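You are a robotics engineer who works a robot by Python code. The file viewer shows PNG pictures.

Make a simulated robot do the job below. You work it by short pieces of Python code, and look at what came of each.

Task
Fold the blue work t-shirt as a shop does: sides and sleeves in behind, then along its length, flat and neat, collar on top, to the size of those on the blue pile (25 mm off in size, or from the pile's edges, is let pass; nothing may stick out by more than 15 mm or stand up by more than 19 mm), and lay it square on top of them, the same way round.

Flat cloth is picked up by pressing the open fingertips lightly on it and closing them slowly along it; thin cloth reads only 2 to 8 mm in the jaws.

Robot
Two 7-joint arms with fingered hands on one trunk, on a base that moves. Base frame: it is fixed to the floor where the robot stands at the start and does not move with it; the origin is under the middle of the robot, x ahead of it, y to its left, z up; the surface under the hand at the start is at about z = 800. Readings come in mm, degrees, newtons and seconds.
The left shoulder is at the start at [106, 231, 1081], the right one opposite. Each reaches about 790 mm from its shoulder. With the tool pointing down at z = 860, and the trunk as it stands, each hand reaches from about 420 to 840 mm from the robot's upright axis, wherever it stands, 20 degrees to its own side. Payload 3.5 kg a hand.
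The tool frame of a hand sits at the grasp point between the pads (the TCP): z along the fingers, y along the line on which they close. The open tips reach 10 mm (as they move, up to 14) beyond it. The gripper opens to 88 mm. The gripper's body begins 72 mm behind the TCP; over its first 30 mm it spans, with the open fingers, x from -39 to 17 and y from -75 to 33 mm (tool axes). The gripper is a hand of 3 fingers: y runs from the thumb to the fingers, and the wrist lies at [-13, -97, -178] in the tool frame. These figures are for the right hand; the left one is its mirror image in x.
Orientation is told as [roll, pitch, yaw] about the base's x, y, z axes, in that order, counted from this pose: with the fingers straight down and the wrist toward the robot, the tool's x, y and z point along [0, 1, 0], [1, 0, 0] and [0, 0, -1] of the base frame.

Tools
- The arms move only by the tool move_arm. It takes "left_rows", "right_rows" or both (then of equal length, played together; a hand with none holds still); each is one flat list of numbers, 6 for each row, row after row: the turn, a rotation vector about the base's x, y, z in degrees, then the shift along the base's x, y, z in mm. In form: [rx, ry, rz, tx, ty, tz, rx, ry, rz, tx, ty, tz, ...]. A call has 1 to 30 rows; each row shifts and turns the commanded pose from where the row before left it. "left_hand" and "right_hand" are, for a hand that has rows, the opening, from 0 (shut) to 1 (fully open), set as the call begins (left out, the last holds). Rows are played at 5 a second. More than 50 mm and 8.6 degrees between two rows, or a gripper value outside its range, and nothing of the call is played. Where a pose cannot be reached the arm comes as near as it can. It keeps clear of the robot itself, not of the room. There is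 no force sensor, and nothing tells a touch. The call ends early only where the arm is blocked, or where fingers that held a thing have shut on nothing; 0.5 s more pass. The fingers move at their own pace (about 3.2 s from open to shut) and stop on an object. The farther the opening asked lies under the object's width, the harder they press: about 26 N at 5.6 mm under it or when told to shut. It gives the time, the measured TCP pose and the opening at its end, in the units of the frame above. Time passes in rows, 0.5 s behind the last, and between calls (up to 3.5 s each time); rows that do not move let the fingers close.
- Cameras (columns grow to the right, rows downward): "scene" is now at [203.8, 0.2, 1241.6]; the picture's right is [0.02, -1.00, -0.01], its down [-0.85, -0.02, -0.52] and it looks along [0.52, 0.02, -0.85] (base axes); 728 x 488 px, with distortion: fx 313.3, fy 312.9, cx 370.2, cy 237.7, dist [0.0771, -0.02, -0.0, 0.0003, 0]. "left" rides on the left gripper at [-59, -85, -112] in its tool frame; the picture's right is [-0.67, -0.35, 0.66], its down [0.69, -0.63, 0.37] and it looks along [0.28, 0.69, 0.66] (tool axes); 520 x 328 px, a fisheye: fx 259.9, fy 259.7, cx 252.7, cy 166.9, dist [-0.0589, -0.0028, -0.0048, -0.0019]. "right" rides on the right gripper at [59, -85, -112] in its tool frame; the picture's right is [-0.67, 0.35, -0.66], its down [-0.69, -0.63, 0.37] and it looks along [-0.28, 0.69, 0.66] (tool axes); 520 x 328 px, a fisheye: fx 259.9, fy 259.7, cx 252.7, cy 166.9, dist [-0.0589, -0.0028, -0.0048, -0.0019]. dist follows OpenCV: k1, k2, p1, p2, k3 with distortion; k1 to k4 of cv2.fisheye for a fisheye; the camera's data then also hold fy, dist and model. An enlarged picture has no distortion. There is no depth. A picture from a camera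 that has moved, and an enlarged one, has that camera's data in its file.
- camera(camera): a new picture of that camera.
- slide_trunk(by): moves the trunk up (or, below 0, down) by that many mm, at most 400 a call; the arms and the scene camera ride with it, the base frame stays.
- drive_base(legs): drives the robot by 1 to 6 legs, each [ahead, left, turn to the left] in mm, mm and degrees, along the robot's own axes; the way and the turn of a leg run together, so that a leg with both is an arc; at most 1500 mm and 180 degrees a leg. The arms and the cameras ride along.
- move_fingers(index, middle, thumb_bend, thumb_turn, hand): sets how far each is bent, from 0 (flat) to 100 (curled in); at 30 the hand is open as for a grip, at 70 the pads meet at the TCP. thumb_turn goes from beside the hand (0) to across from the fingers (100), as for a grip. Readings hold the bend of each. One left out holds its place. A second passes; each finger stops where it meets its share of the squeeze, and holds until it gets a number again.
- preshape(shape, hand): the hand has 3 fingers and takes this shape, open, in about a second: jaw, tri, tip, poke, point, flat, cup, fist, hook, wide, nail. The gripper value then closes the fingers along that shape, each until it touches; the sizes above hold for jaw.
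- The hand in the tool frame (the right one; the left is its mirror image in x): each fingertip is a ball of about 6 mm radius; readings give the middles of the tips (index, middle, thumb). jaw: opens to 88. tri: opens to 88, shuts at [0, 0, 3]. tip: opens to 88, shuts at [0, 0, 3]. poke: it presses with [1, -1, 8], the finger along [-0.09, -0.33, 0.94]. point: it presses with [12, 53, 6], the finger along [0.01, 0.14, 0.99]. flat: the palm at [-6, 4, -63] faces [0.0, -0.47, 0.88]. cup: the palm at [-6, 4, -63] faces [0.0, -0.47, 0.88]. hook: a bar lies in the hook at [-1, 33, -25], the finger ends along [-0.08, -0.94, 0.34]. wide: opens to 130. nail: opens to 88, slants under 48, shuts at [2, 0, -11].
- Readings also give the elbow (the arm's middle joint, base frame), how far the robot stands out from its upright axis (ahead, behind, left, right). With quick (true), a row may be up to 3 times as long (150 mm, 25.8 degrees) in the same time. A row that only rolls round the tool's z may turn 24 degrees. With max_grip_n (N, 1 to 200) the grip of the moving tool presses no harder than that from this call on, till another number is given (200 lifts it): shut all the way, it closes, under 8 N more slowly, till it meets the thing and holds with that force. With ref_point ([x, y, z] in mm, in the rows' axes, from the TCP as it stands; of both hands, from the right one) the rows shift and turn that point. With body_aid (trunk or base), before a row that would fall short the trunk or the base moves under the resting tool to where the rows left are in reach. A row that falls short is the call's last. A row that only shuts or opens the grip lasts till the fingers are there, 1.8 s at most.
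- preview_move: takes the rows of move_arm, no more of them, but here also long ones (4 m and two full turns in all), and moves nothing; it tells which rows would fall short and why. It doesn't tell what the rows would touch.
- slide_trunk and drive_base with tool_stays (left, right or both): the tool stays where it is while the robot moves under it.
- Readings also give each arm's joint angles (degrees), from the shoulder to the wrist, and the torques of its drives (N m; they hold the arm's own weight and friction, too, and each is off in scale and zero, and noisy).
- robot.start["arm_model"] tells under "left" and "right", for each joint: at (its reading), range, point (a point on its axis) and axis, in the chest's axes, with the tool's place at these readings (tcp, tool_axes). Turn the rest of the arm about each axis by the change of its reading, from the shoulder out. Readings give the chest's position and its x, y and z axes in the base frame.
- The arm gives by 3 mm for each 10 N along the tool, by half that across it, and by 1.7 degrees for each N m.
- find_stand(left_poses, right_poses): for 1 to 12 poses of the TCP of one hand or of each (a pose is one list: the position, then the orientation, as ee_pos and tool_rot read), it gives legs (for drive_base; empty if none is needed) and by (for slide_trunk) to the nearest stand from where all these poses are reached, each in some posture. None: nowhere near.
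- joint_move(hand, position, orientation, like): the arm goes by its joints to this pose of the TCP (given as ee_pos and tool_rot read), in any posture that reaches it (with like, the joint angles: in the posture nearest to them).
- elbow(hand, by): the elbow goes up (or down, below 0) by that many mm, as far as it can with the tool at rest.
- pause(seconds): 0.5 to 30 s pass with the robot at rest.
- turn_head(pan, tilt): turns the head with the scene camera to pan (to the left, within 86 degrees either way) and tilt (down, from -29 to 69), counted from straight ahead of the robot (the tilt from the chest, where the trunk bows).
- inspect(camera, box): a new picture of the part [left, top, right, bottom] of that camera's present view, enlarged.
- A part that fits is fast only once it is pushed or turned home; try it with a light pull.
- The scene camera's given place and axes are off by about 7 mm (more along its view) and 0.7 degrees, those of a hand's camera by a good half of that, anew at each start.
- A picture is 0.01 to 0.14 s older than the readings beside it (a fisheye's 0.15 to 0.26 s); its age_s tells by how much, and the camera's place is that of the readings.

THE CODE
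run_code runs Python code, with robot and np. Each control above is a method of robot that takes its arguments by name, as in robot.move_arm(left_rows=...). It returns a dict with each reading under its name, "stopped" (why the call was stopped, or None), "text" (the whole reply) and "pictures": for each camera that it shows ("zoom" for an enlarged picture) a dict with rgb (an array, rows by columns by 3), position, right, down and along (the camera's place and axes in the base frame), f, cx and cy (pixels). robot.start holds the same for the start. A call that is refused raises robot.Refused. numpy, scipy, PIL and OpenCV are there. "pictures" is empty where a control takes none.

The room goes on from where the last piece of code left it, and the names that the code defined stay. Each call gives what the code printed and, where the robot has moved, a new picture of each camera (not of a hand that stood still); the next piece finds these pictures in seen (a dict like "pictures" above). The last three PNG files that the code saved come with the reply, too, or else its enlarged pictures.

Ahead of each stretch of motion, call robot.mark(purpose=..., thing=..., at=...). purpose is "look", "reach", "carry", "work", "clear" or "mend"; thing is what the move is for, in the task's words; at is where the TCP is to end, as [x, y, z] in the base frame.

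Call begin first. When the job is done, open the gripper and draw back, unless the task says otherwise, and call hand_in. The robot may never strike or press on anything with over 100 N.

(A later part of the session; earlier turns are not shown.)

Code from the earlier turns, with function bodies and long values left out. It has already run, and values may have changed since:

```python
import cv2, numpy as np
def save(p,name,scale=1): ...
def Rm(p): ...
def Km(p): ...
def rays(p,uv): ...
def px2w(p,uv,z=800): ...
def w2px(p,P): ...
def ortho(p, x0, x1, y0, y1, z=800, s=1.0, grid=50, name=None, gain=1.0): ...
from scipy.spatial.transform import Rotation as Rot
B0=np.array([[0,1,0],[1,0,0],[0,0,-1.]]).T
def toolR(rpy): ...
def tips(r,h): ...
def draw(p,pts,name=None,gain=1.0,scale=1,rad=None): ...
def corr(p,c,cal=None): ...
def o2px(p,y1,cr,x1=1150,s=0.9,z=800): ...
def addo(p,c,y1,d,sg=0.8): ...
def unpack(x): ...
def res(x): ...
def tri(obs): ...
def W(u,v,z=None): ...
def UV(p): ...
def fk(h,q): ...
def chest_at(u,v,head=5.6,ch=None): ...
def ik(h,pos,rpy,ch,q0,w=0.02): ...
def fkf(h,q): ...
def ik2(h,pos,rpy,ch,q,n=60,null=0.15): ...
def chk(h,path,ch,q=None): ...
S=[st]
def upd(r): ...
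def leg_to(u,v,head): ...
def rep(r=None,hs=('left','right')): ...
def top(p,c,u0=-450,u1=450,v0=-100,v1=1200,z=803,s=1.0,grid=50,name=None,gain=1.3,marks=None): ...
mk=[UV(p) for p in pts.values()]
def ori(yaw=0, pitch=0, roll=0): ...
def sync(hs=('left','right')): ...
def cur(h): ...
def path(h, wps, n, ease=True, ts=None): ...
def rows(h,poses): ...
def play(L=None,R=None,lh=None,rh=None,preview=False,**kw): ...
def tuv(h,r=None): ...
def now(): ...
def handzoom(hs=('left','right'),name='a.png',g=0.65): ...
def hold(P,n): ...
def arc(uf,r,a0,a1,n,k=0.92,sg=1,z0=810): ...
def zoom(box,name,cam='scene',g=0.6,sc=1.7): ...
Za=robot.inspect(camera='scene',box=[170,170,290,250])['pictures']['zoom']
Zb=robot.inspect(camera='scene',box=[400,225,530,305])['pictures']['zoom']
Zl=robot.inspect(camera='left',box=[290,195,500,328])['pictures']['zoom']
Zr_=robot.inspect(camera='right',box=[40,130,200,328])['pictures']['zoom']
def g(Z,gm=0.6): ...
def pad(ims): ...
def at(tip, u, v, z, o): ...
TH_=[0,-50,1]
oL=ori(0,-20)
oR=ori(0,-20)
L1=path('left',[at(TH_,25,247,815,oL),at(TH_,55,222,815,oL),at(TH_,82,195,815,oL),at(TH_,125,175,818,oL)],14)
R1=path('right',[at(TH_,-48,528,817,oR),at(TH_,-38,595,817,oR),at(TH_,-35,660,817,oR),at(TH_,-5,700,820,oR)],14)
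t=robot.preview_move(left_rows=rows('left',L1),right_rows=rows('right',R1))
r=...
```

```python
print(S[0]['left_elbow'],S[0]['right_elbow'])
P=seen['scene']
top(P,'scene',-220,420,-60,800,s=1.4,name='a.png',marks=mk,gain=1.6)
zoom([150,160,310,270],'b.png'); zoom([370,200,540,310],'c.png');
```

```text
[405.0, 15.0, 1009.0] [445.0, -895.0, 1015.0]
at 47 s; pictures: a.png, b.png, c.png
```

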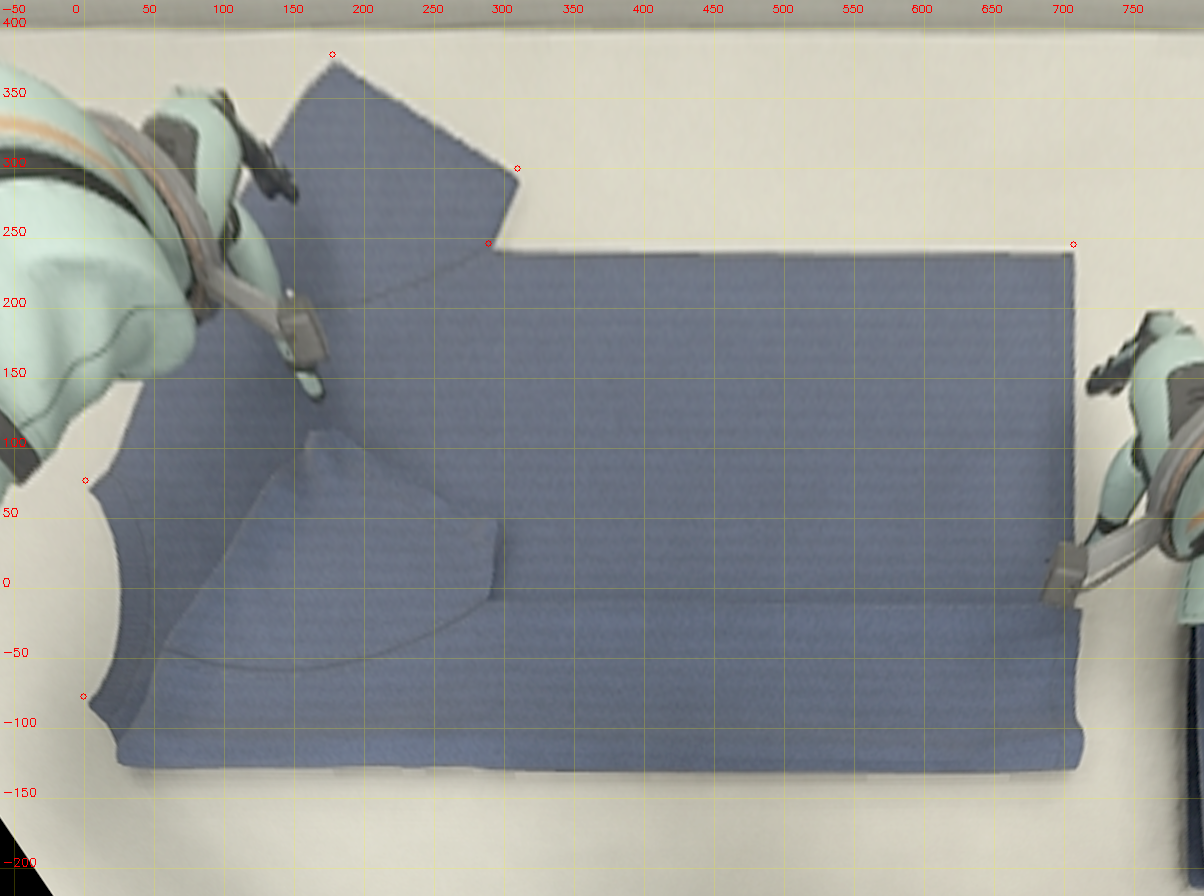

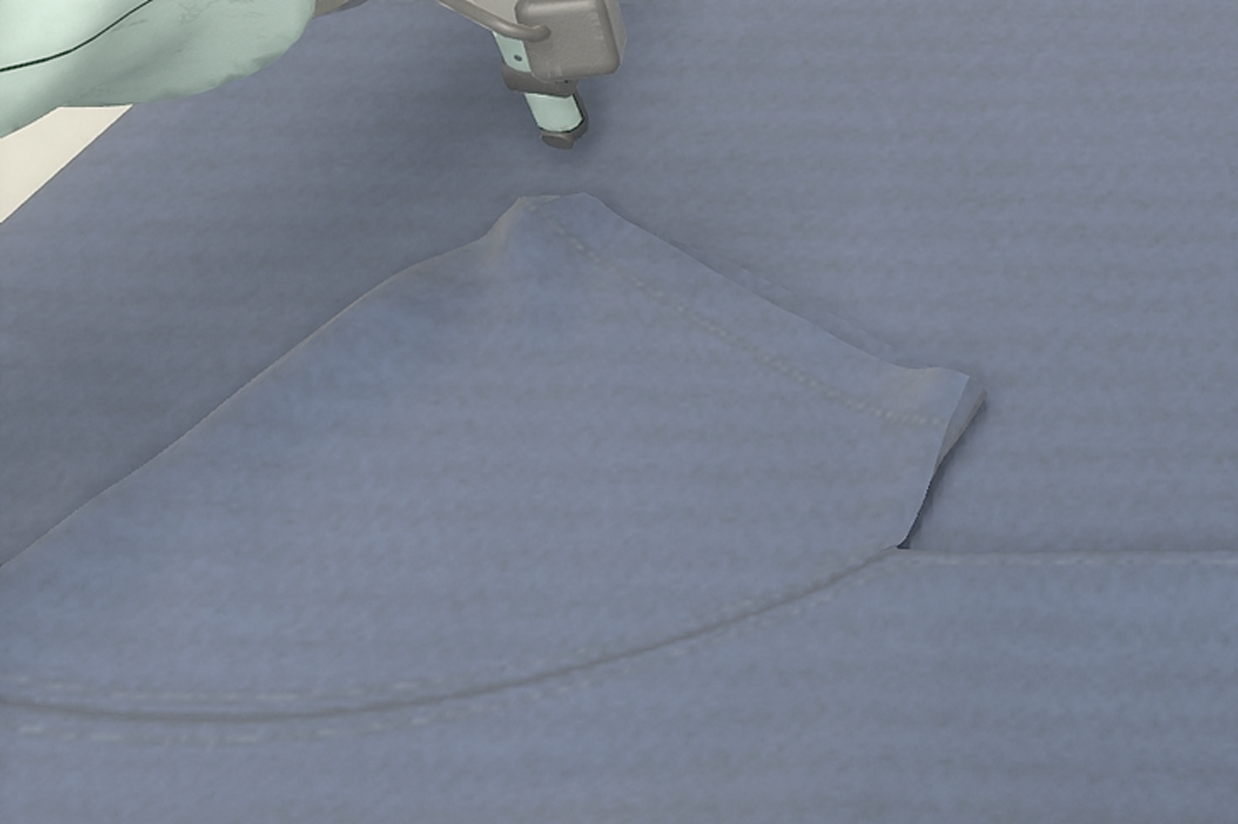

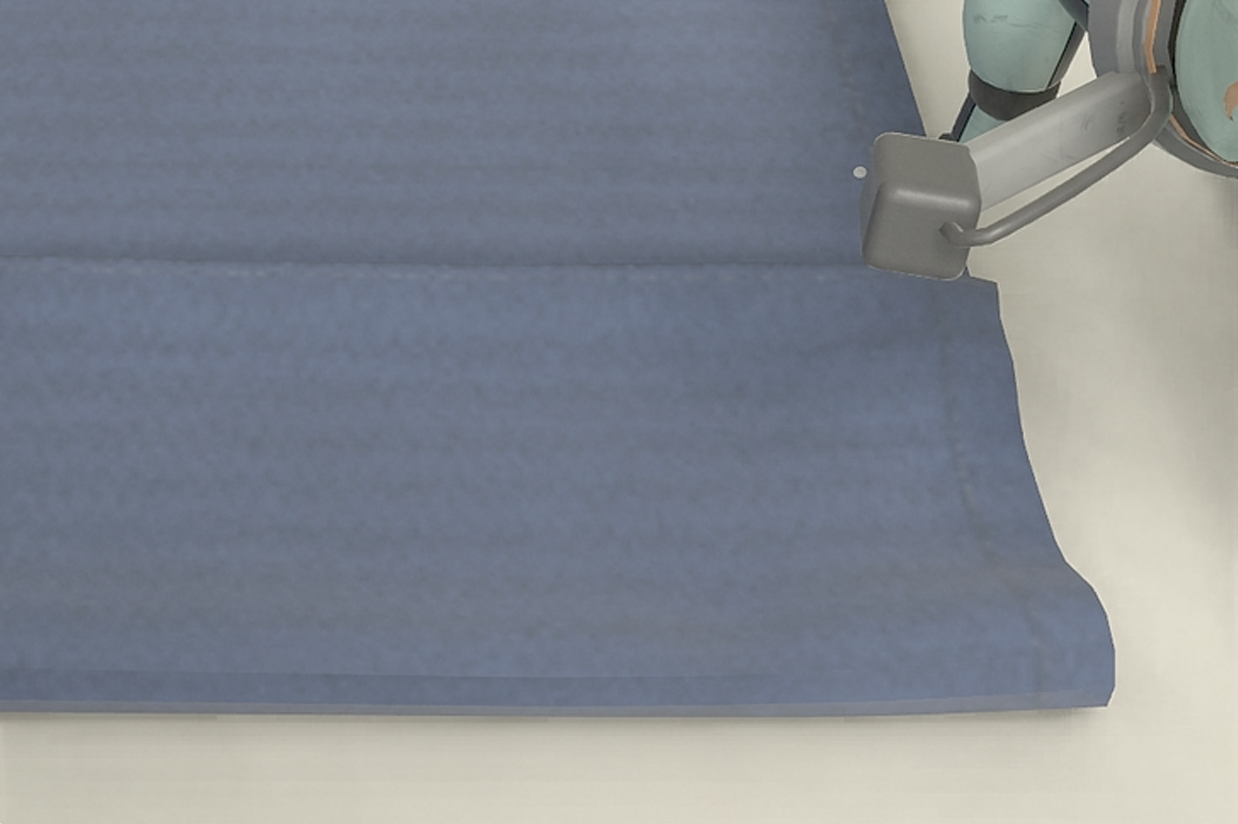

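```python
def pose(u,v,z,o): return [*W(u,v,z),*o.as_euler('xyz',degrees=True)]
def fs(Lp,Rp):
    a={}
    if Lp: a['left_poses']=[pose(*p) for p in Lp]
    if Rp: a['right_poses']=[pose(*p) for p in Rp]
    t=robot.find_stand(**a)
    if t['legs'] is None: return None
    x,y,h=S[0]['robot x, y, heading']
    for a_,l_,d_ in t['legs']:
        an=np.radians(h+d_/2); x+=a_*np.cos(an)-l_*np.sin(an); y+=a_*np.sin(an)+l_*np.cos(an); h+=d_
    return t['legs'],t['by'],UV([x,y]),h
for u in (250,280,300,320,335,350,370,390):
    print(u,fs([(u,185,808,ori(8))],[(212,680,808,ori(-30))]), fs([(u,185,808,ori(8))],None))
```

```text
250 ([[75.0, 0.0, 0.0]], 0.0, array([-483.8,  462.1]), 5.9) ([[75.0, 75.0, 0.0], [0.0, 0.0, -15.0]], 0.0, array([-484.2,  387.1]), -9.1)
280 None ([[75.0, 75.0, 0.0], [0.0, 0.0, -15.0]], 0.0, array([-484.2,  387.1]), -9.1)
300 None ([[75.0, 75.0, 0.0], [0.0, 0.0, -15.0]], 0.0, array([-484.2,  387.1]), -9.1)
320 None ([[75.0, 75.0, 0.0], [0.0, 0.0, -15.0]], 0.0, array([-484.2,  387.1]), -9.1)
335 None ([[0.0, 225.0, 0.0], [0.0, 0.0, -60.0]], 0.0, array([-560. ,  237.5]), -54.1)
350 None None
370 None None
390 None None
at 51 s; pictures: scene
```

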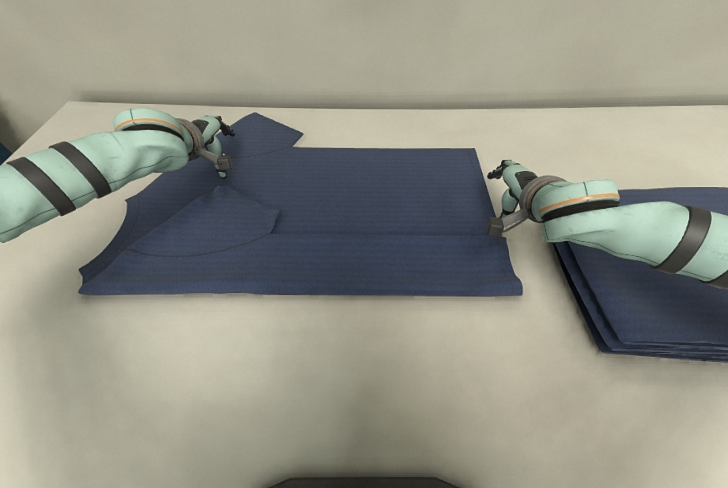

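```python
def chk2(h,path,ch,q):
    for u,v,z,o in path:
        q,e,el,mg=ik2(h,W(u,v,z),o.as_euler('xyz',degrees=True),ch,q); print(' ',h,round(u),round(v),round(z),q,'err',round(e,1),'elb',UV(el),round(el[2]),'mg',round(mg))
    return q
for bu,bv,hd in ((-478,410,-6.5),(-478,400,-8.5)):
    ch=chest_at(bu,bv,hd); print(bu,bv,hd)
    q1=chk2('left',[(320,185,900,ori(8)),(335,185,812,ori(8)),(335,185,806,ori(8)),(250,188,950,ori(5,-5)),(100,188,980,ori(0,-12))],ch,S[0]['left_joint angles'])
    q2=chk2('right',[(200,680,900,ori(-35)),(207,680,806,ori(-35)),(180,665,860,ori(-35,-5)),(120,665,872,ori(-35,-12))],ch,S[0]['right_joint angles'])
ch=chest_at(-620,440,5.6)
chk2('left',[(100,188,980,ori(0,-12)),(0,188,930,ori(0,-20)),(-50,188,835,ori(0,-25)),(-150,188,835,ori(0,20))],ch,q1)
chk2('right',[(120,665,872,ori(-35,-12)),(75,665,830,ori(-35,-20)),(10,540,835,ori(0,20))],ch,q2);
```

```text
-478 410 -6.5
  left 320 185 900 [ 83.5  57.7 -52.4  55.2  80.4 -78.   59.3] err 0.0 elb [-46.2  87.3] 1050 mg 53
  left 335 185 812 [ 77.1  48.  -46.4  42.7  69.7 -66.9  50.9] err 0.0 elb [-41.9 119.1] 1002 mg 41
  left 335 185 806 [ 75.6  46.5 -41.9  42.   66.5 -67.5  49.8] err 0.0 elb [-42.8 122.6] 994 mg 40
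  left 250 188 950 [ 75.8  72.8 -45.6  86.9  82.  -86.1  74.6] err 0.0 elb [-88.9  15.2] 1064 mg 57
  left 100 188 980 [ 62.8 101.1 -38.1 129.   82.5 -80.   93.5] err 0.0 elb [-195.4  -60.9] 1132 mg 15
  right 200 680 900 [ 95.5  33.5 -63.1  60.7  78.  -98.3 100. ] err 0.0 elb [-139.   770.4] 1056 mg 56
  right 207 680 806 [ 85.4  26.3 -57.8  53.4  62.5 -89.1  95.1] err 0.0 elb [-142.5  750.5] 994 mg 49
  right 180 665 860 [  84.2   33.5  -55.4   73.7   65.4 -101.9  108.2] err 0.0 elb [-154.1  786.5] 1001 mg 56
  right 120 665 872 [  72.9   39.1  -47.6   98.5   61.8 -115.4  120.6] err 0.0 elb [-190.2  826.4] 962 mg 45
-478 400 -8.5
  left 320 185 900 [ 82.2  61.  -53.1  58.7  81.2 -78.5  62.2] err 0.0 elb [-42.   76.1] 1052 mg 57
  left 335 185 812 [ 75.1  51.6 -47.4  47.3  70.5 -67.9  54.8] err 0.0 elb [-38.  104.5] 1002 mg 45
  left 335 185 806 [ 73.5  50.1 -43.1  46.7  67.6 -68.6  53.7] err 0.0 elb [-39.1 107.8] 994 mg 45
  left 250 188 950 [ 75.   75.8 -46.4  89.1  82.6 -85.7  76.7] err 0.0 elb [-84.4   7.5] 1070 mg 55
  left 100 188 980 [ 61.2 104.  -37.3 130.5  82.6 -79.3  95.7] err 0.0 elb [-190.6  -64.1] 1141 mg 13
  right 200 680 900 [ 95.7  30.2 -61.2  56.6  75.8 -96.9  96.2] err 0.0 elb [-145.9  756.1] 1052 mg 53
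  right 207 680 806 [ 86.6  23.1 -57.   48.6  61.1 -86.5  91.2] err 0.0 elb [-148.8  734.8] 995 mg 46
  right 180 665 860 [  84.6   30.7  -54.1   70.5   63.5 -100.2  104.6] err 0.0 elb [-162.   774.4] 999 mg 54
  right 120 665 872 [  72.6   36.4  -45.9   96.2   59.5 -113.8  116.5] err 0.0 elb [-199.8  814.8] 955 mg 48
  left 100 188 980 [ 83.8  58.5 -46.2  80.2  75.5 -79.4  61.8] err 0.0 elb [-267.5   30.6] 1056 mg 64
  left 0 188 930 [ 64.3  72.4 -42.3 114.7  59.1 -77.3  84.2] err 0.0 elb [-340.5  -38.7] 1029 mg 29
  left -50 188 835 [ 35.6  61.8 -28.9 123.6  33.2 -75.2  83.8] err 0.0 elb [-401.9  -38.8] 923 mg 20
  left -150 188 835 [ 72.5  80.7 -61.1 121.6  98.9 -88.8  87.2] err 0.0 elb [-354.5  -50.6] 1070 mg 22
  right 120 665 872 [ 74.2  33.8 -34.1  68.8  46.3 -99.9 100.2] err 0.0 elb [-242.3  762.7] 963 mg 57
  right 75 665 830 [ 53.2  19.6 -12.2  87.3  18.3 -98.2  89.7] err 0.0 elb [-304.9  733.4] 853 mg 43
  right 10 540 835 [  84.3   35.7  -54.7   71.9   93.5 -104.4   81.9] err 0.0 elb [-225.9  751.2] 1006 mg 59
at 51 s; pictures: none, as the robot has not moved
```

```python
def predrive(wp,stand):
    # the waypoint now that the drive to 'stand' carries to wp
    x,y,h=S[0]['robot x, y, heading']; b=W(stand[0],stand[1]); Rz=Rot.from_euler('z',h-stand[2],degrees=True)
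    p=Rz.apply(np.r_[W(wp[0],wp[1])-b,0])[:2]+[x,y]
    return (*UV(p),wp[2],Rz*wp[3])
stand=(-480,405,-7.5)
wl=predrive((322,186,875,ori(8)),stand); wr=predrive((203,678,875,ori(-38)),stand); print(wl[:3],wr[:3])
cl,cr=cur('left'),cur('right')
L1=path('left',[(cl[0],cl[1]-15,866,ori(6,-12)),wl],10); R1=path('right',[(cr[0]+20,cr[1]-15,868,ori(-6,-14)),wr],10)
t=robot.preview_move(left_rows=rows('left',L1),right_rows=rows('right',R1)); print(t['text'][:300])
if 'every row' in t['text']:
    robot.mark(purpose='reach',thing='far sleeve tip and far hem corner of the blue work t-shirt',at=W(335,185,807).tolist())
    r=play(L1,R1,lh=0.46,rh=0.46)
    print(leg_to(*stand))
    r=upd(robot.drive_base(legs=[leg_to(*stand)])); rep(); print(r['text'][-300:]); sync()
```

```text
(np.float64(170.61658527198992), np.float64(63.57846780354926), 875) (np.float64(168.876224284197), np.float64(569.7622003983772), 875)
every row is in reach
left fingertips at the last pose, as now bent (base frame): [[857.0, 40.0, 871.0], [853.0, 54.0, 870.0], [768.0, 1.0, 873.0]]
right fingertips at the last pose, as now bent (base frame): [[908.0, -492.0, 872.0], [905.0, -506.0, 871.0], [813.0, -465.0, 873.0]]
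t 56.1 stopped None base [-558.8  462.4] 5.9 chest 1065.2
  left [171.3  64. ] 873.7 [0.0, 0.0, 27.0] w 39.8 q [84.8, 59.3, -61.5, 55.2, 82.4, -71.6, 60.8] tq [13.62, 6.77, 5.55, -0.09, -0.02, 0.23, 0.11]
  right [170.1 570.6] 874.4 [-0.2, 0.0, -19.2] w 39.2 q [94.3, 28.3, -61.4, 53.6, 73.1, -96.4, 99.1] tq [17.05, 5.36, 3.28, 0.76, -0.36, 0.03, 0.0]
   left meas-cmd [ 0.7 -0.4 -1.3] tips [[-5.0, 26.1, 2.8], [9.5, 25.2, 2.5], [0.1, -26.5, 3.2]]
   right meas-cmd [ 1.3 -0.7 -0.6] tips [[4.5, 25.8, 3.7], [-9.5, 26.0, 4.4], [-0.4, -27.0, 3.7]]
[72.06429748816491, 65.953617132367, -13.4]
t 57.9 stopped None base [-480.9  408.8] -7.6 chest 1065.2
  left [323.2 187.5] 874.0 [0.0, 0.0, 13.8] w 39.8 q [84.8, 59.3, -61.5, 55.1, 82.5, -71.6, 60.7] tq [13.51, 6.81, 5.57, 0.09, -0.02, 0.26, 0.11]
  right [205.3 680.4] 874.6 [-0.2, 0.0, -32.5] w 39.2 q [94.3, 28.4, -61.4, 53.7, 73.2, -96.5, 99.2] tq [16.53, 6.38, 3.22, 0.95, -0.41, 0.04, 0.01]
1042.0]
trunk travel left (down, up): [-148.0, 306.0]
robot x, y, heading: [196.8, -383.8, -7.6]
stands out: [790.0, 250.0, 480.0, 330.0]
chest position: [243.1, -388.5, 1065.2]
chest axes: [[0.9601, -0.1269, -0.2492], [0.1308, 0.9914, -0.0009], [0.2471, -0.0318, 0.9685]]
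head pan, tilt: [0.0, 38.0]
at 58 s; pictures: scene, right, left
```

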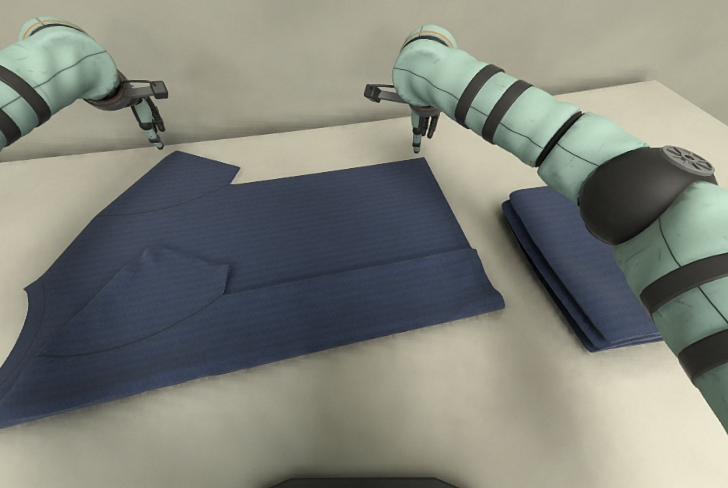

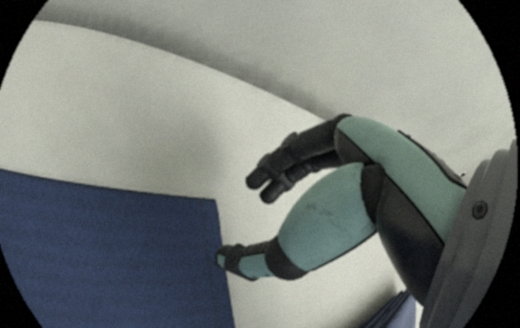

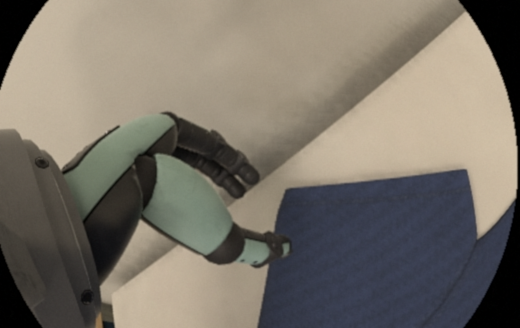

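```python
a=top(seen['left'],'left',260,410,110,330,s=3,grid=20,marks=list(tuv('left')),gain=1.4)
b=top(seen['right'],'right',130,280,560,780,s=3,grid=20,marks=list(tuv('right')),gain=1.4)
c=top(seen['scene'],'scene',260,410,110,330,s=3,grid=20,gain=1.4); d=top(seen['scene'],'scene',130,280,560,780,s=3,grid=20,gain=1.4)
save(np.vstack([np.hstack([a,b]),np.hstack([c,d])]),'a.png'); print(tuv('left'),tuv('right'))
```

```text
[[349.8 188.8]
 [346.8 174.5]
 [297.  191.2]] [[228.4 692.8]
 [219.9 703.9]
 [183.8 664. ]]
at 58 s; pictures: a.png
```

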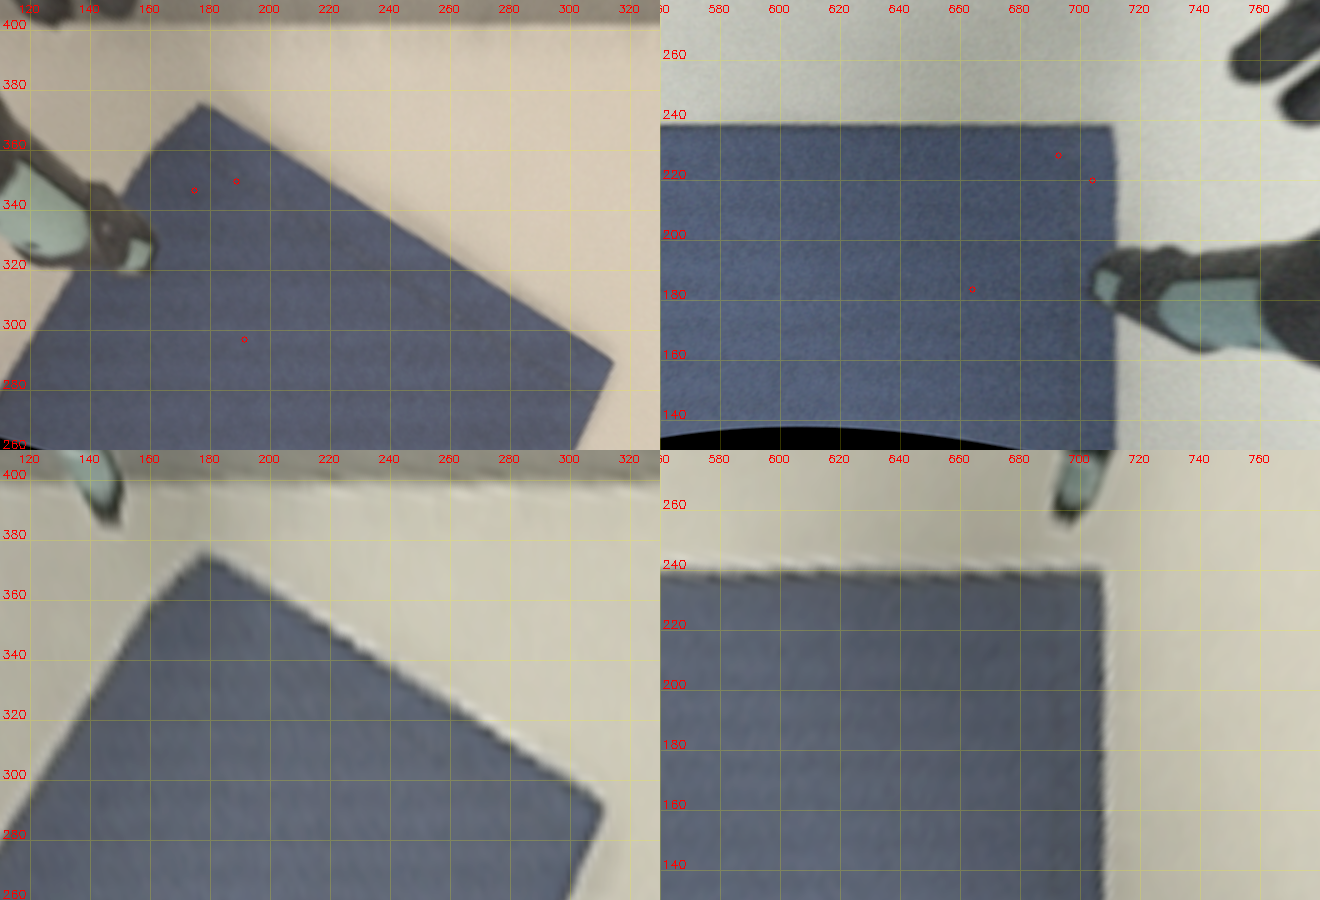

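```python
L=path('left',[(335.5,185.5,825,None),(336,185.5,809.5,None)],7,ts=[.6,1]); R=path('right',[(207,678.5,825,None),(207,678.5,809.5,None)],7,ts=[.6,1])
t=robot.preview_move(left_rows=rows('left',L),right_rows=rows('right',R)); print(t['text'][:300])
if 'every row' in t['text']:
    r=play(L,R); handzoom()
```

```text
every row is in reach
left fingertips at the last pose, as now bent (base frame): [[1014.0, -81.0, 807.0], [1011.0, -67.0, 807.0], [962.0, -88.0, 807.0]]
right fingertips at the last pose, as now bent (base frame): [[932.0, -595.0, 806.0], [925.0, -607.0, 805.0], [885.0, -570.0, 806.0]]
t 59.8 stopped None base [-481.   408.7] -7.6 chest 1065.6
  left [335.9 185.5] 811.3 [-0.1, 0.0, 13.8] w 40.0 q [81.2, 51.9, -61.4, 43.3, 78.4, -61.9, 53.7] tq [11.95, 5.06, 3.53, -0.2, 0.23, -0.16, 0.03]
  right [206.9 678.6] 811.5 [-0.2, -0.1, -32.5] w 39.5 q [89.7, 24.5, -63.5, 48.7, 66.4, -87.8, 97.5] tq [13.62, 3.96, 2.19, 0.52, 0.35, 0.04, -0.03]
   left meas-cmd [-0.1  0.   1.8] tips [[-5.0, 26.1, 2.8], [9.5, 25.2, 2.5], [0.1, -26.5, 3.2]]
   right meas-cmd [-0.1 -0.1  2. ] tips [[4.5, 25.8, 3.7], [-8.9, 26.3, 2.8], [-0.4, -27.0, 3.7]]
at 60 s; pictures: scene, right, left, a.png
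```

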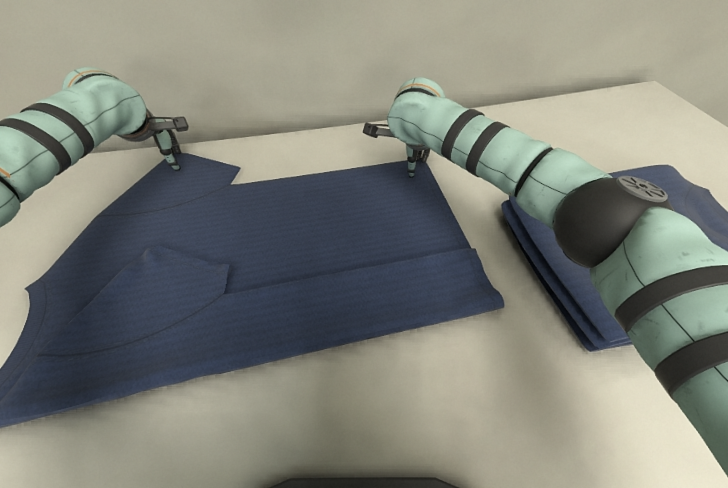

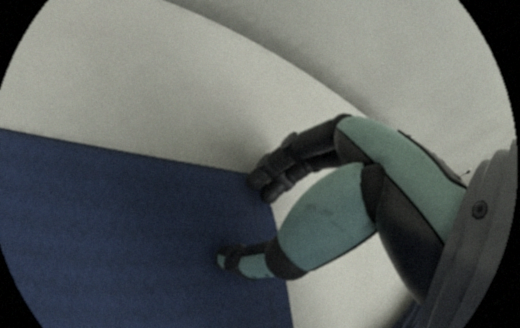

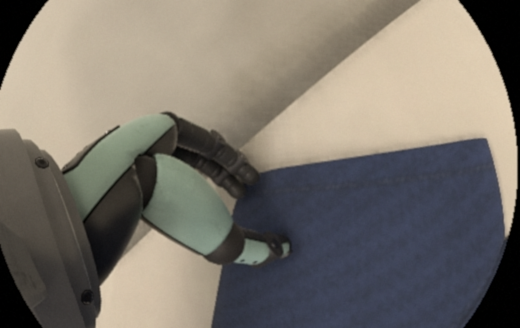

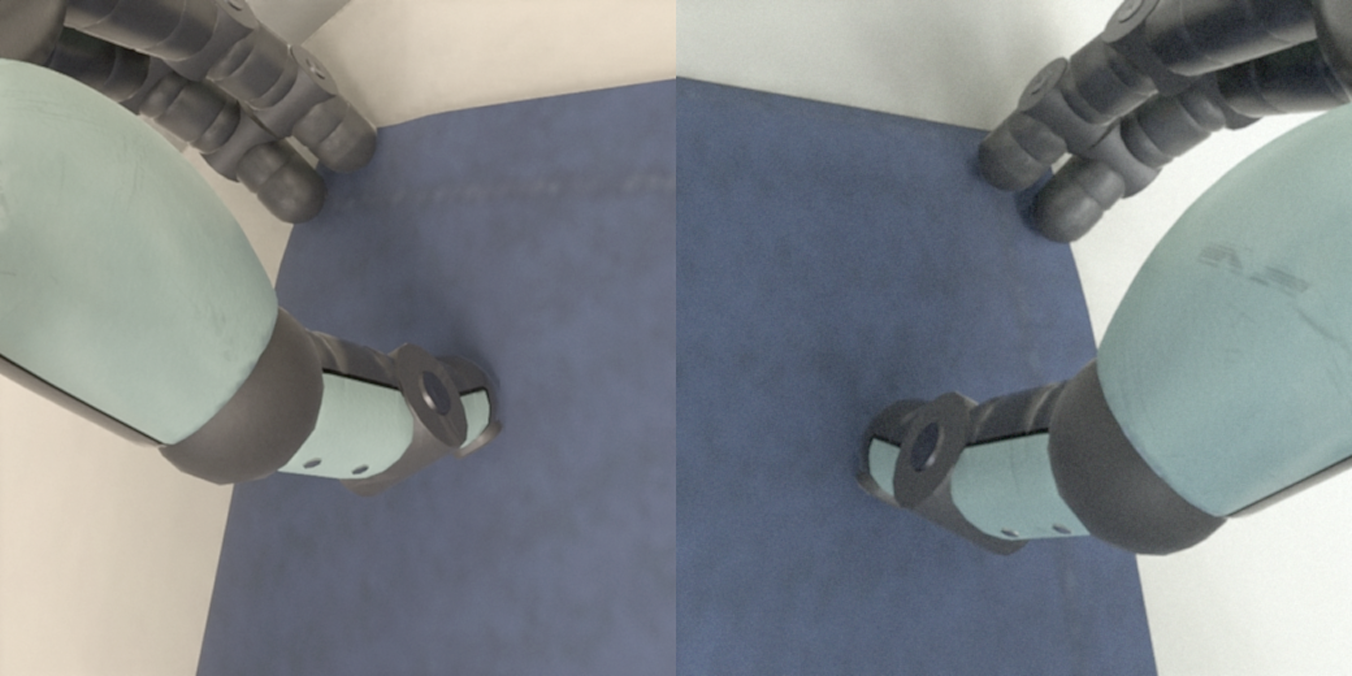

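```python
robot.mark(purpose='work',thing='pinch the far sleeve tip and hem corner of the blue work t-shirt',at=W(318,188,808).tolist())
L=hold(path('left',[(336-17.8,188,808.7,None)],7,ease=False),2); R=hold(path('right',[(207-14.2,678.5-11,808.7,None)],7,ease=False),2)
r=play(L,R,lh=0,rh=0); handzoom(name='b.png')
robot.mark(purpose='work',thing='fold the far side and sleeve of the blue work t-shirt in',at=W(-28,188,835).tolist())
L=path('left',[(u,188,z,None) for u,z in arc(146,172,15,50,3,sg=-1,z0=811)],7); R=path('right',[(u,667.5,z,None) for u,z in arc(146,47,15,50,3,k=1.05,sg=-1,z0=812)],7)
r=play(L,R); handzoom()
```

```text
t 62.1 stopped None base [-481.   408.7] -7.6 chest 1065.4
  left [317.6 188.4] 811.9 [0.0, -0.1, 13.8] w 0.0 q [79.0, 56.5, -61.8, 53.9, 76.8, -64.3, 61.2] tq [9.68, 4.48, 2.89, -0.14, 0.46, -0.42, 0.03]
  right [191.7 666.8] 811.6 [-0.1, 0.0, -32.5] w 0.0 q [88.3, 26.4, -63.3, 55.9, 67.2, -92.5, 102.8] tq [13.29, 5.02, 2.4, 0.45, -0.2, -0.06, 0.01]
   left meas-cmd [-0.5 -0.4  3.2] tips [[-5.3, 3.4, 3.7], [10.7, 0.3, 4.6], [-0.9, -9.8, 2.7]]
   right meas-cmd [-1.1  0.6  2.9] tips [[3.9, -2.7, 1.9], [-10.4, 2.9, 3.2], [-1.2, -4.9, 3.1]]
t 64.4 stopped None base [-481.   408.7] -7.6 chest 1065.8
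  left [255.7 187.6] 932.7 [0.0, -0.1, 13.8] w 0.0 q [84.9, 73.8, -60.3, 81.6, 88.0, -83.5, 76.7] tq [11.59, 6.73, 7.01, -0.32, -0.05, 0.07, 0.16]
  right [175.5 666.7] 849.8 [-0.2, 0.0, -32.5] w 0.0 q [89.8, 31.6, -62.6, 66.1, 73.3, -101.0, 108.5] tq [16.82, 5.5, 3.88, 0.67, -0.39, -0.17, -0.02]
   left meas-cmd [-0.9  0.3  0.5] tips [[-5.2, 1.1, 3.1], [8.5, -1.2, 4.4], [-0.7, -7.5, 2.1]]
   right meas-cmd [-0.8  0.7 -0. ] tips [[4.1, -3.7, 0.7], [-9.4, 4.2, 4.0], [-2.0, -2.8, 2.5]]
at 65 s; pictures: scene, right, left, b.png, a.png
```

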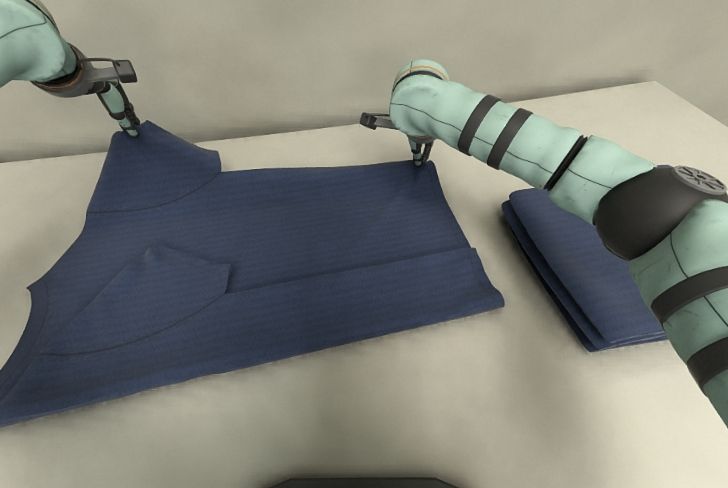

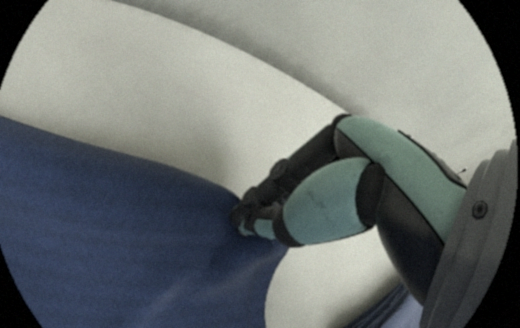

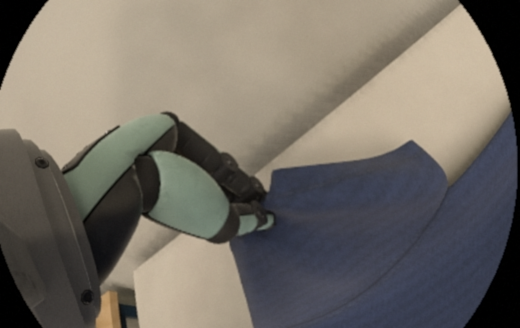

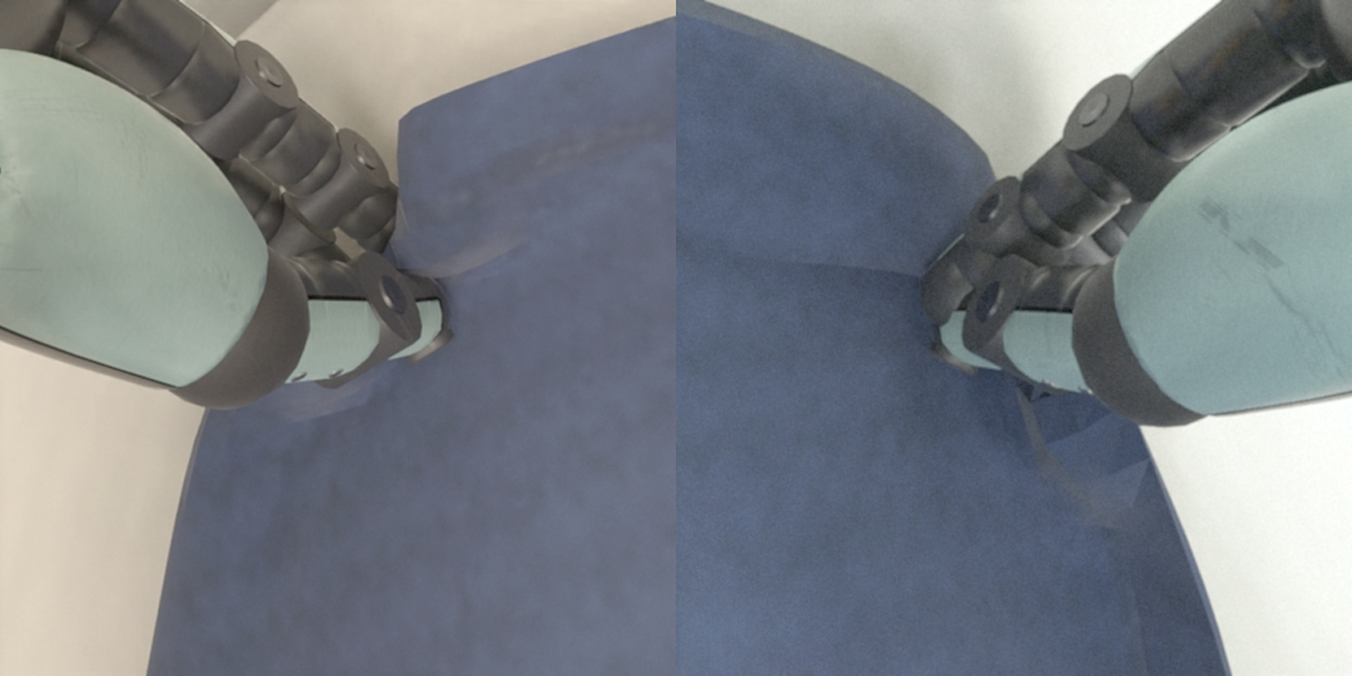

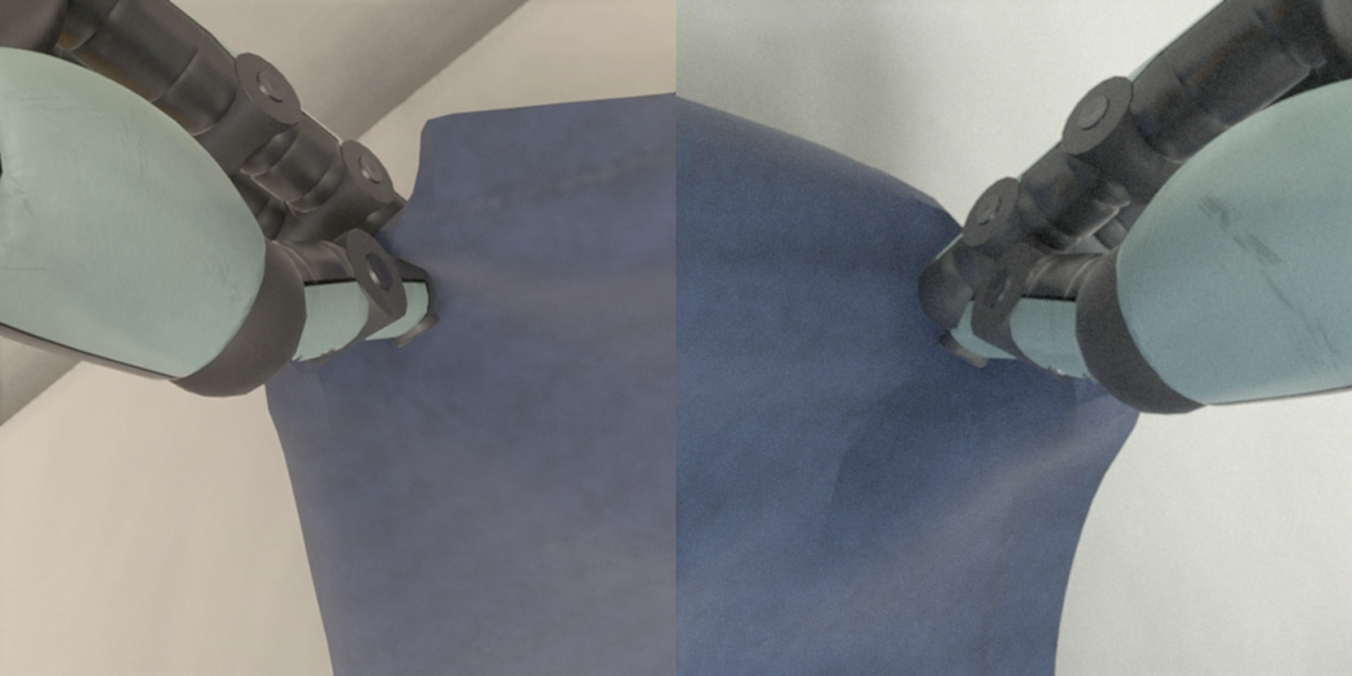

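```python
L=path('left',[(u,188,z,o) for (u,z),o in zip(arc(146,172,67,102,3,sg=-1,z0=811),(ori(6,-2),ori(3,-5),ori(0,-8)))],7)
R=path('right',[(u,667.5,z,o) for (u,z),o in zip(arc(146,47,67,102,3,k=1.05,sg=-1,z0=812),(ori(-38,-2),ori(-38,-5),ori(-38,-8)))],7)
t=robot.preview_move(left_rows=rows('left',L),right_rows=rows('right',R)); print(t['text'][:100])
if 'every row' in t['text']:
    r=play(L,R); handzoom(); zoom([330,120,500,240],'c.png')
```

```text
every row is in reach
left fingertips at the last pose, as now bent (base frame): [[765.0, -111.0, 9
t 71.3 stopped None base [-481.1  408.7] -7.6 chest 1065.8
  left [109.5 187.7] 966.4 [-0.1, -7.9, 5.5] w 0.0 q [77.4, 101.1, -55.3, 125.5, 85.0, -77.7, 91.1] tq [7.07, 5.68, 6.53, -1.61, -0.21, 0.04, 0.09]
  right [135.5 667.7] 860.4 [5.1, -6.3, -32.7] w 0.0 q [84.6, 41.0, -62.4, 88.7, 69.3, -105.8, 123.0] tq [14.49, 6.67, 4.19, 1.05, -0.6, -0.12, 0.04]
   left meas-cmd [-0.8  0.2  0.6] tips [[-5.2, 1.1, 3.1], [8.5, -1.2, 4.4], [-0.4, -7.0, 1.4]]
   right meas-cmd [-0.7 -0.3  0.1] tips [[4.1, -3.7, 0.7], [-9.0, 5.0, 3.6], [-2.0, -2.8, 2.5]]
at 72 s; pictures: scene, right, left, a.png, c.png
```

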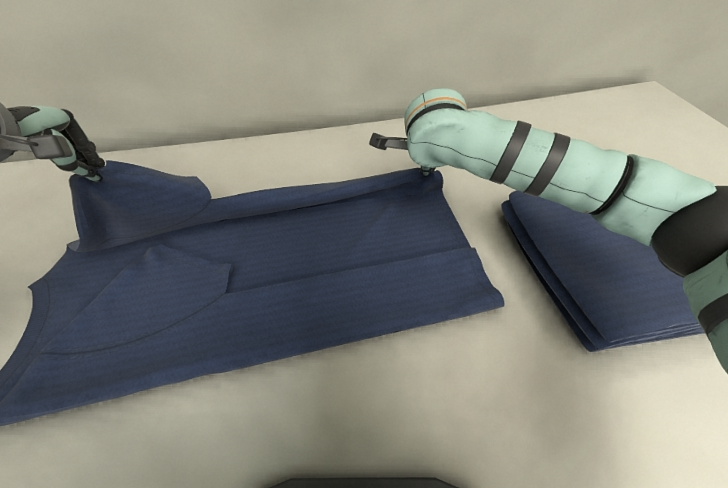

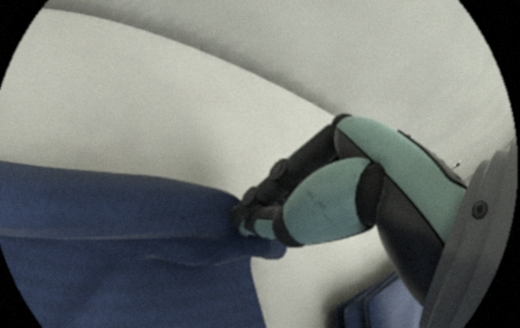

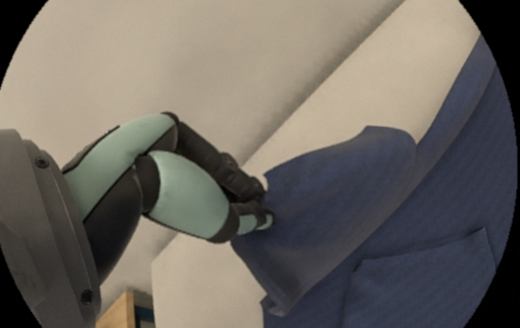

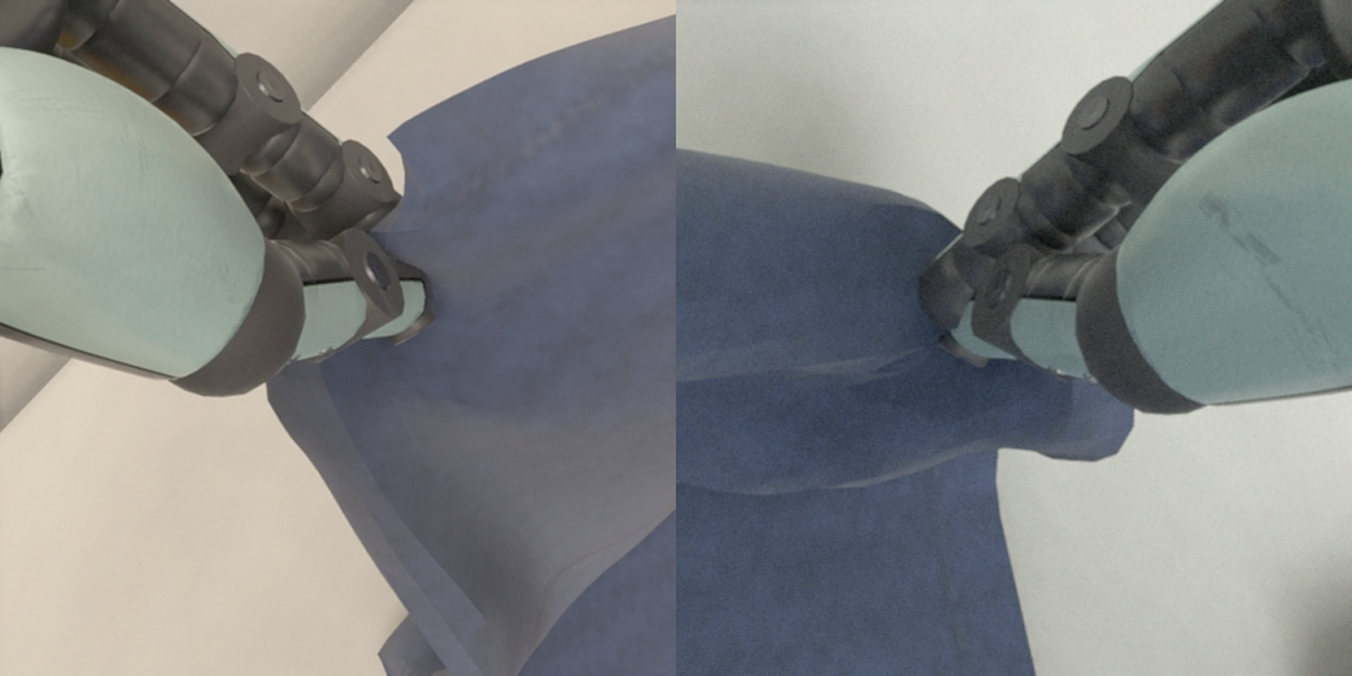

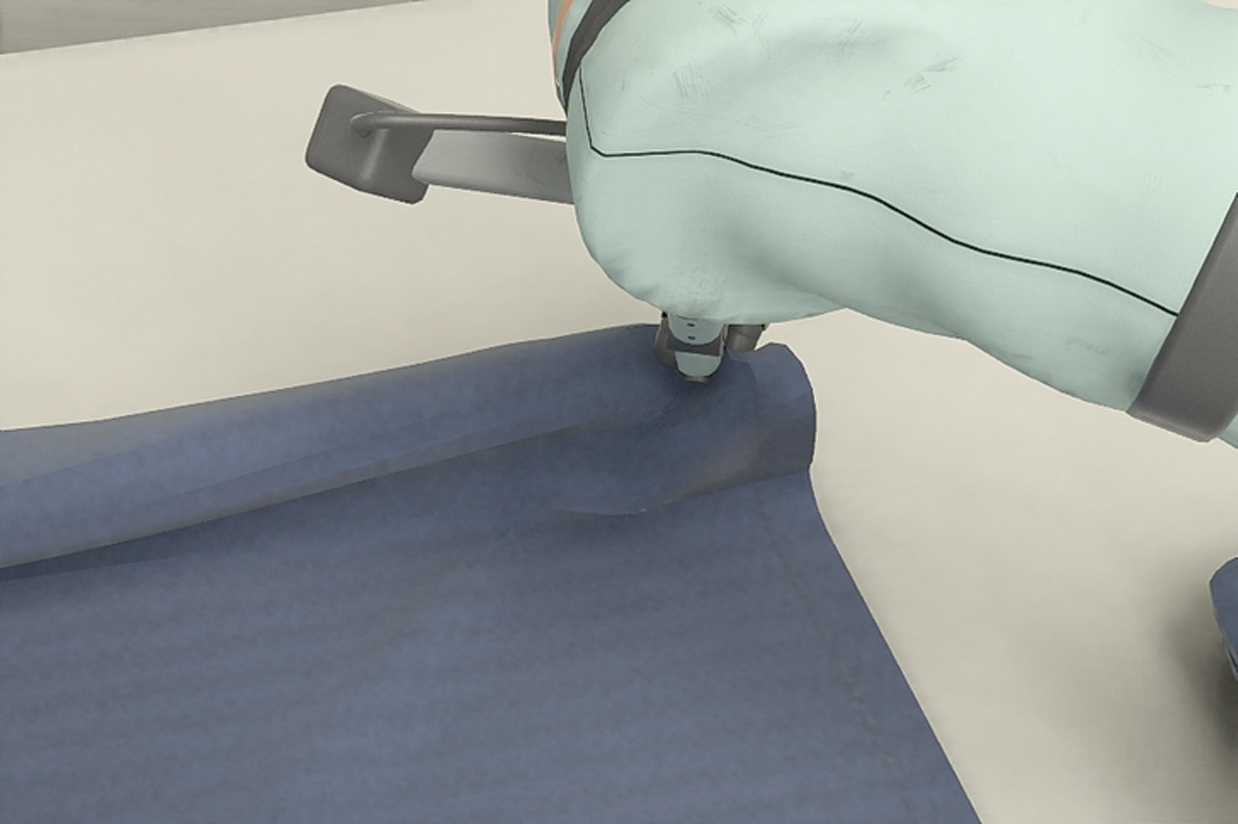

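```python
r=upd(robot.drive_base(legs=[leg_to(-560,465,5.6)],tool_stays='both')); rep(); print(r['left_elbow'],r['right_elbow']); sync()
```

```text
t 74.3 stopped None base [-564.7  462.3] 5.7 chest 1065.2
  left [109.6 187.9] 966.6 [-0.2, -7.7, 5.8] w 0.0 q [86.9, 71.0, -57.6, 92.1, 84.2, -76.4, 67.7] tq [11.8, 6.11, 7.31, -0.25, -0.17, 0.16, 0.15]
  right [135.5 667.1] 859.7 [5.0, -6.3, -32.4] w 0.0 q [83.2, 45.5, -59.9, 80.0, 69.0, -104.9, 122.7] tq [15.14, 7.53, 4.13, 1.02, -0.43, -0.29, 0.03]
[389.0, 34.0, 1091.0] [533.0, -763.0, 1018.0]
at 74 s; pictures: scene
```

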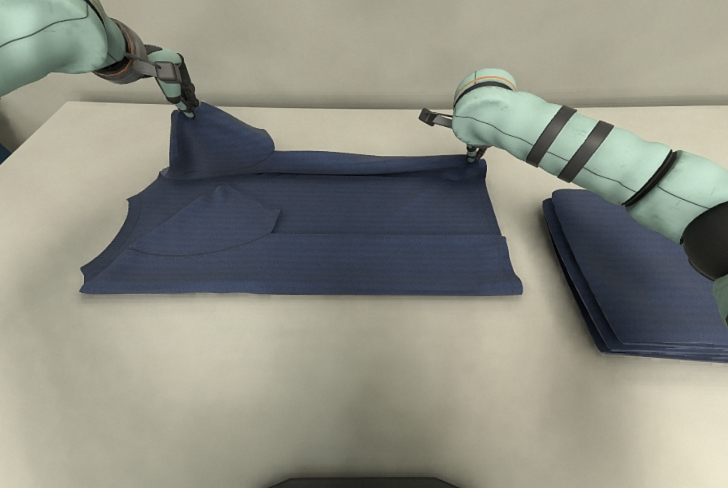

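```python
L=path('left',[(50,188,938,ori(-2,-15)),(2,188,890,ori(-4,-22)),(-20,188,845,ori(-6,-26))],12)
R=path('right',[(118,667,853,ori(-38,-13)),(105,667,843,ori(-38,-17)),(99,667,833,ori(-38,-20))],12)
t=robot.preview_move(left_rows=rows('left',L),right_rows=rows('right',R)); print(t['text'][:100])
if 'every row' in t['text']:
    r=play(L,R); print(r['left_elbow'],r['right_elbow'])
    P=robot.camera(camera='scene')['pictures']['scene']
    top(P,'scene',-220,280,-60,800,z=808,s=1.4,name='a.png',gain=1.6); handzoom(name='b.png')
```

```text
every row is in reach
left fingertips at the last pose, as now bent (base frame): [[635.0, -124.0, 8
t 78.8 stopped None base [-564.6  462.3] 5.7 chest 1065.3
  left [-20.6 187.5] 844.7 [3.1, -25.8, -1.0] w 0.0 q [50.4, 85.8, -54.1, 130.6, 25.4, -61.6, 101.6] tq [6.91, 7.64, 6.14, 0.52, -0.28, -0.11, 0.11]
  right [ 98.3 667.2] 833.6 [12.4, -15.5, -34.1] w 0.0 q [74.5, 50.4, -62.0, 97.6, 55.0, -106.3, 138.8] tq [13.55, 6.81, 4.26, 1.02, -0.56, -0.32, 0.01]
   left meas-cmd [-0.6  0.5 -0.3] tips [[-5.2, 1.1, 3.1], [8.5, -1.2, 4.4], [1.1, -6.4, 2.3]]
   right meas-cmd [-0.7 -0.2  0.6] tips [[4.1, -3.7, 0.7], [-9.0, 5.0, 3.6], [-2.0, -2.8, 2.5]]
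[278.0, 90.0, 1045.0] [511.0, -800.0, 990.0]
at 80 s; pictures: scene, right, left, a.png, b.png
```

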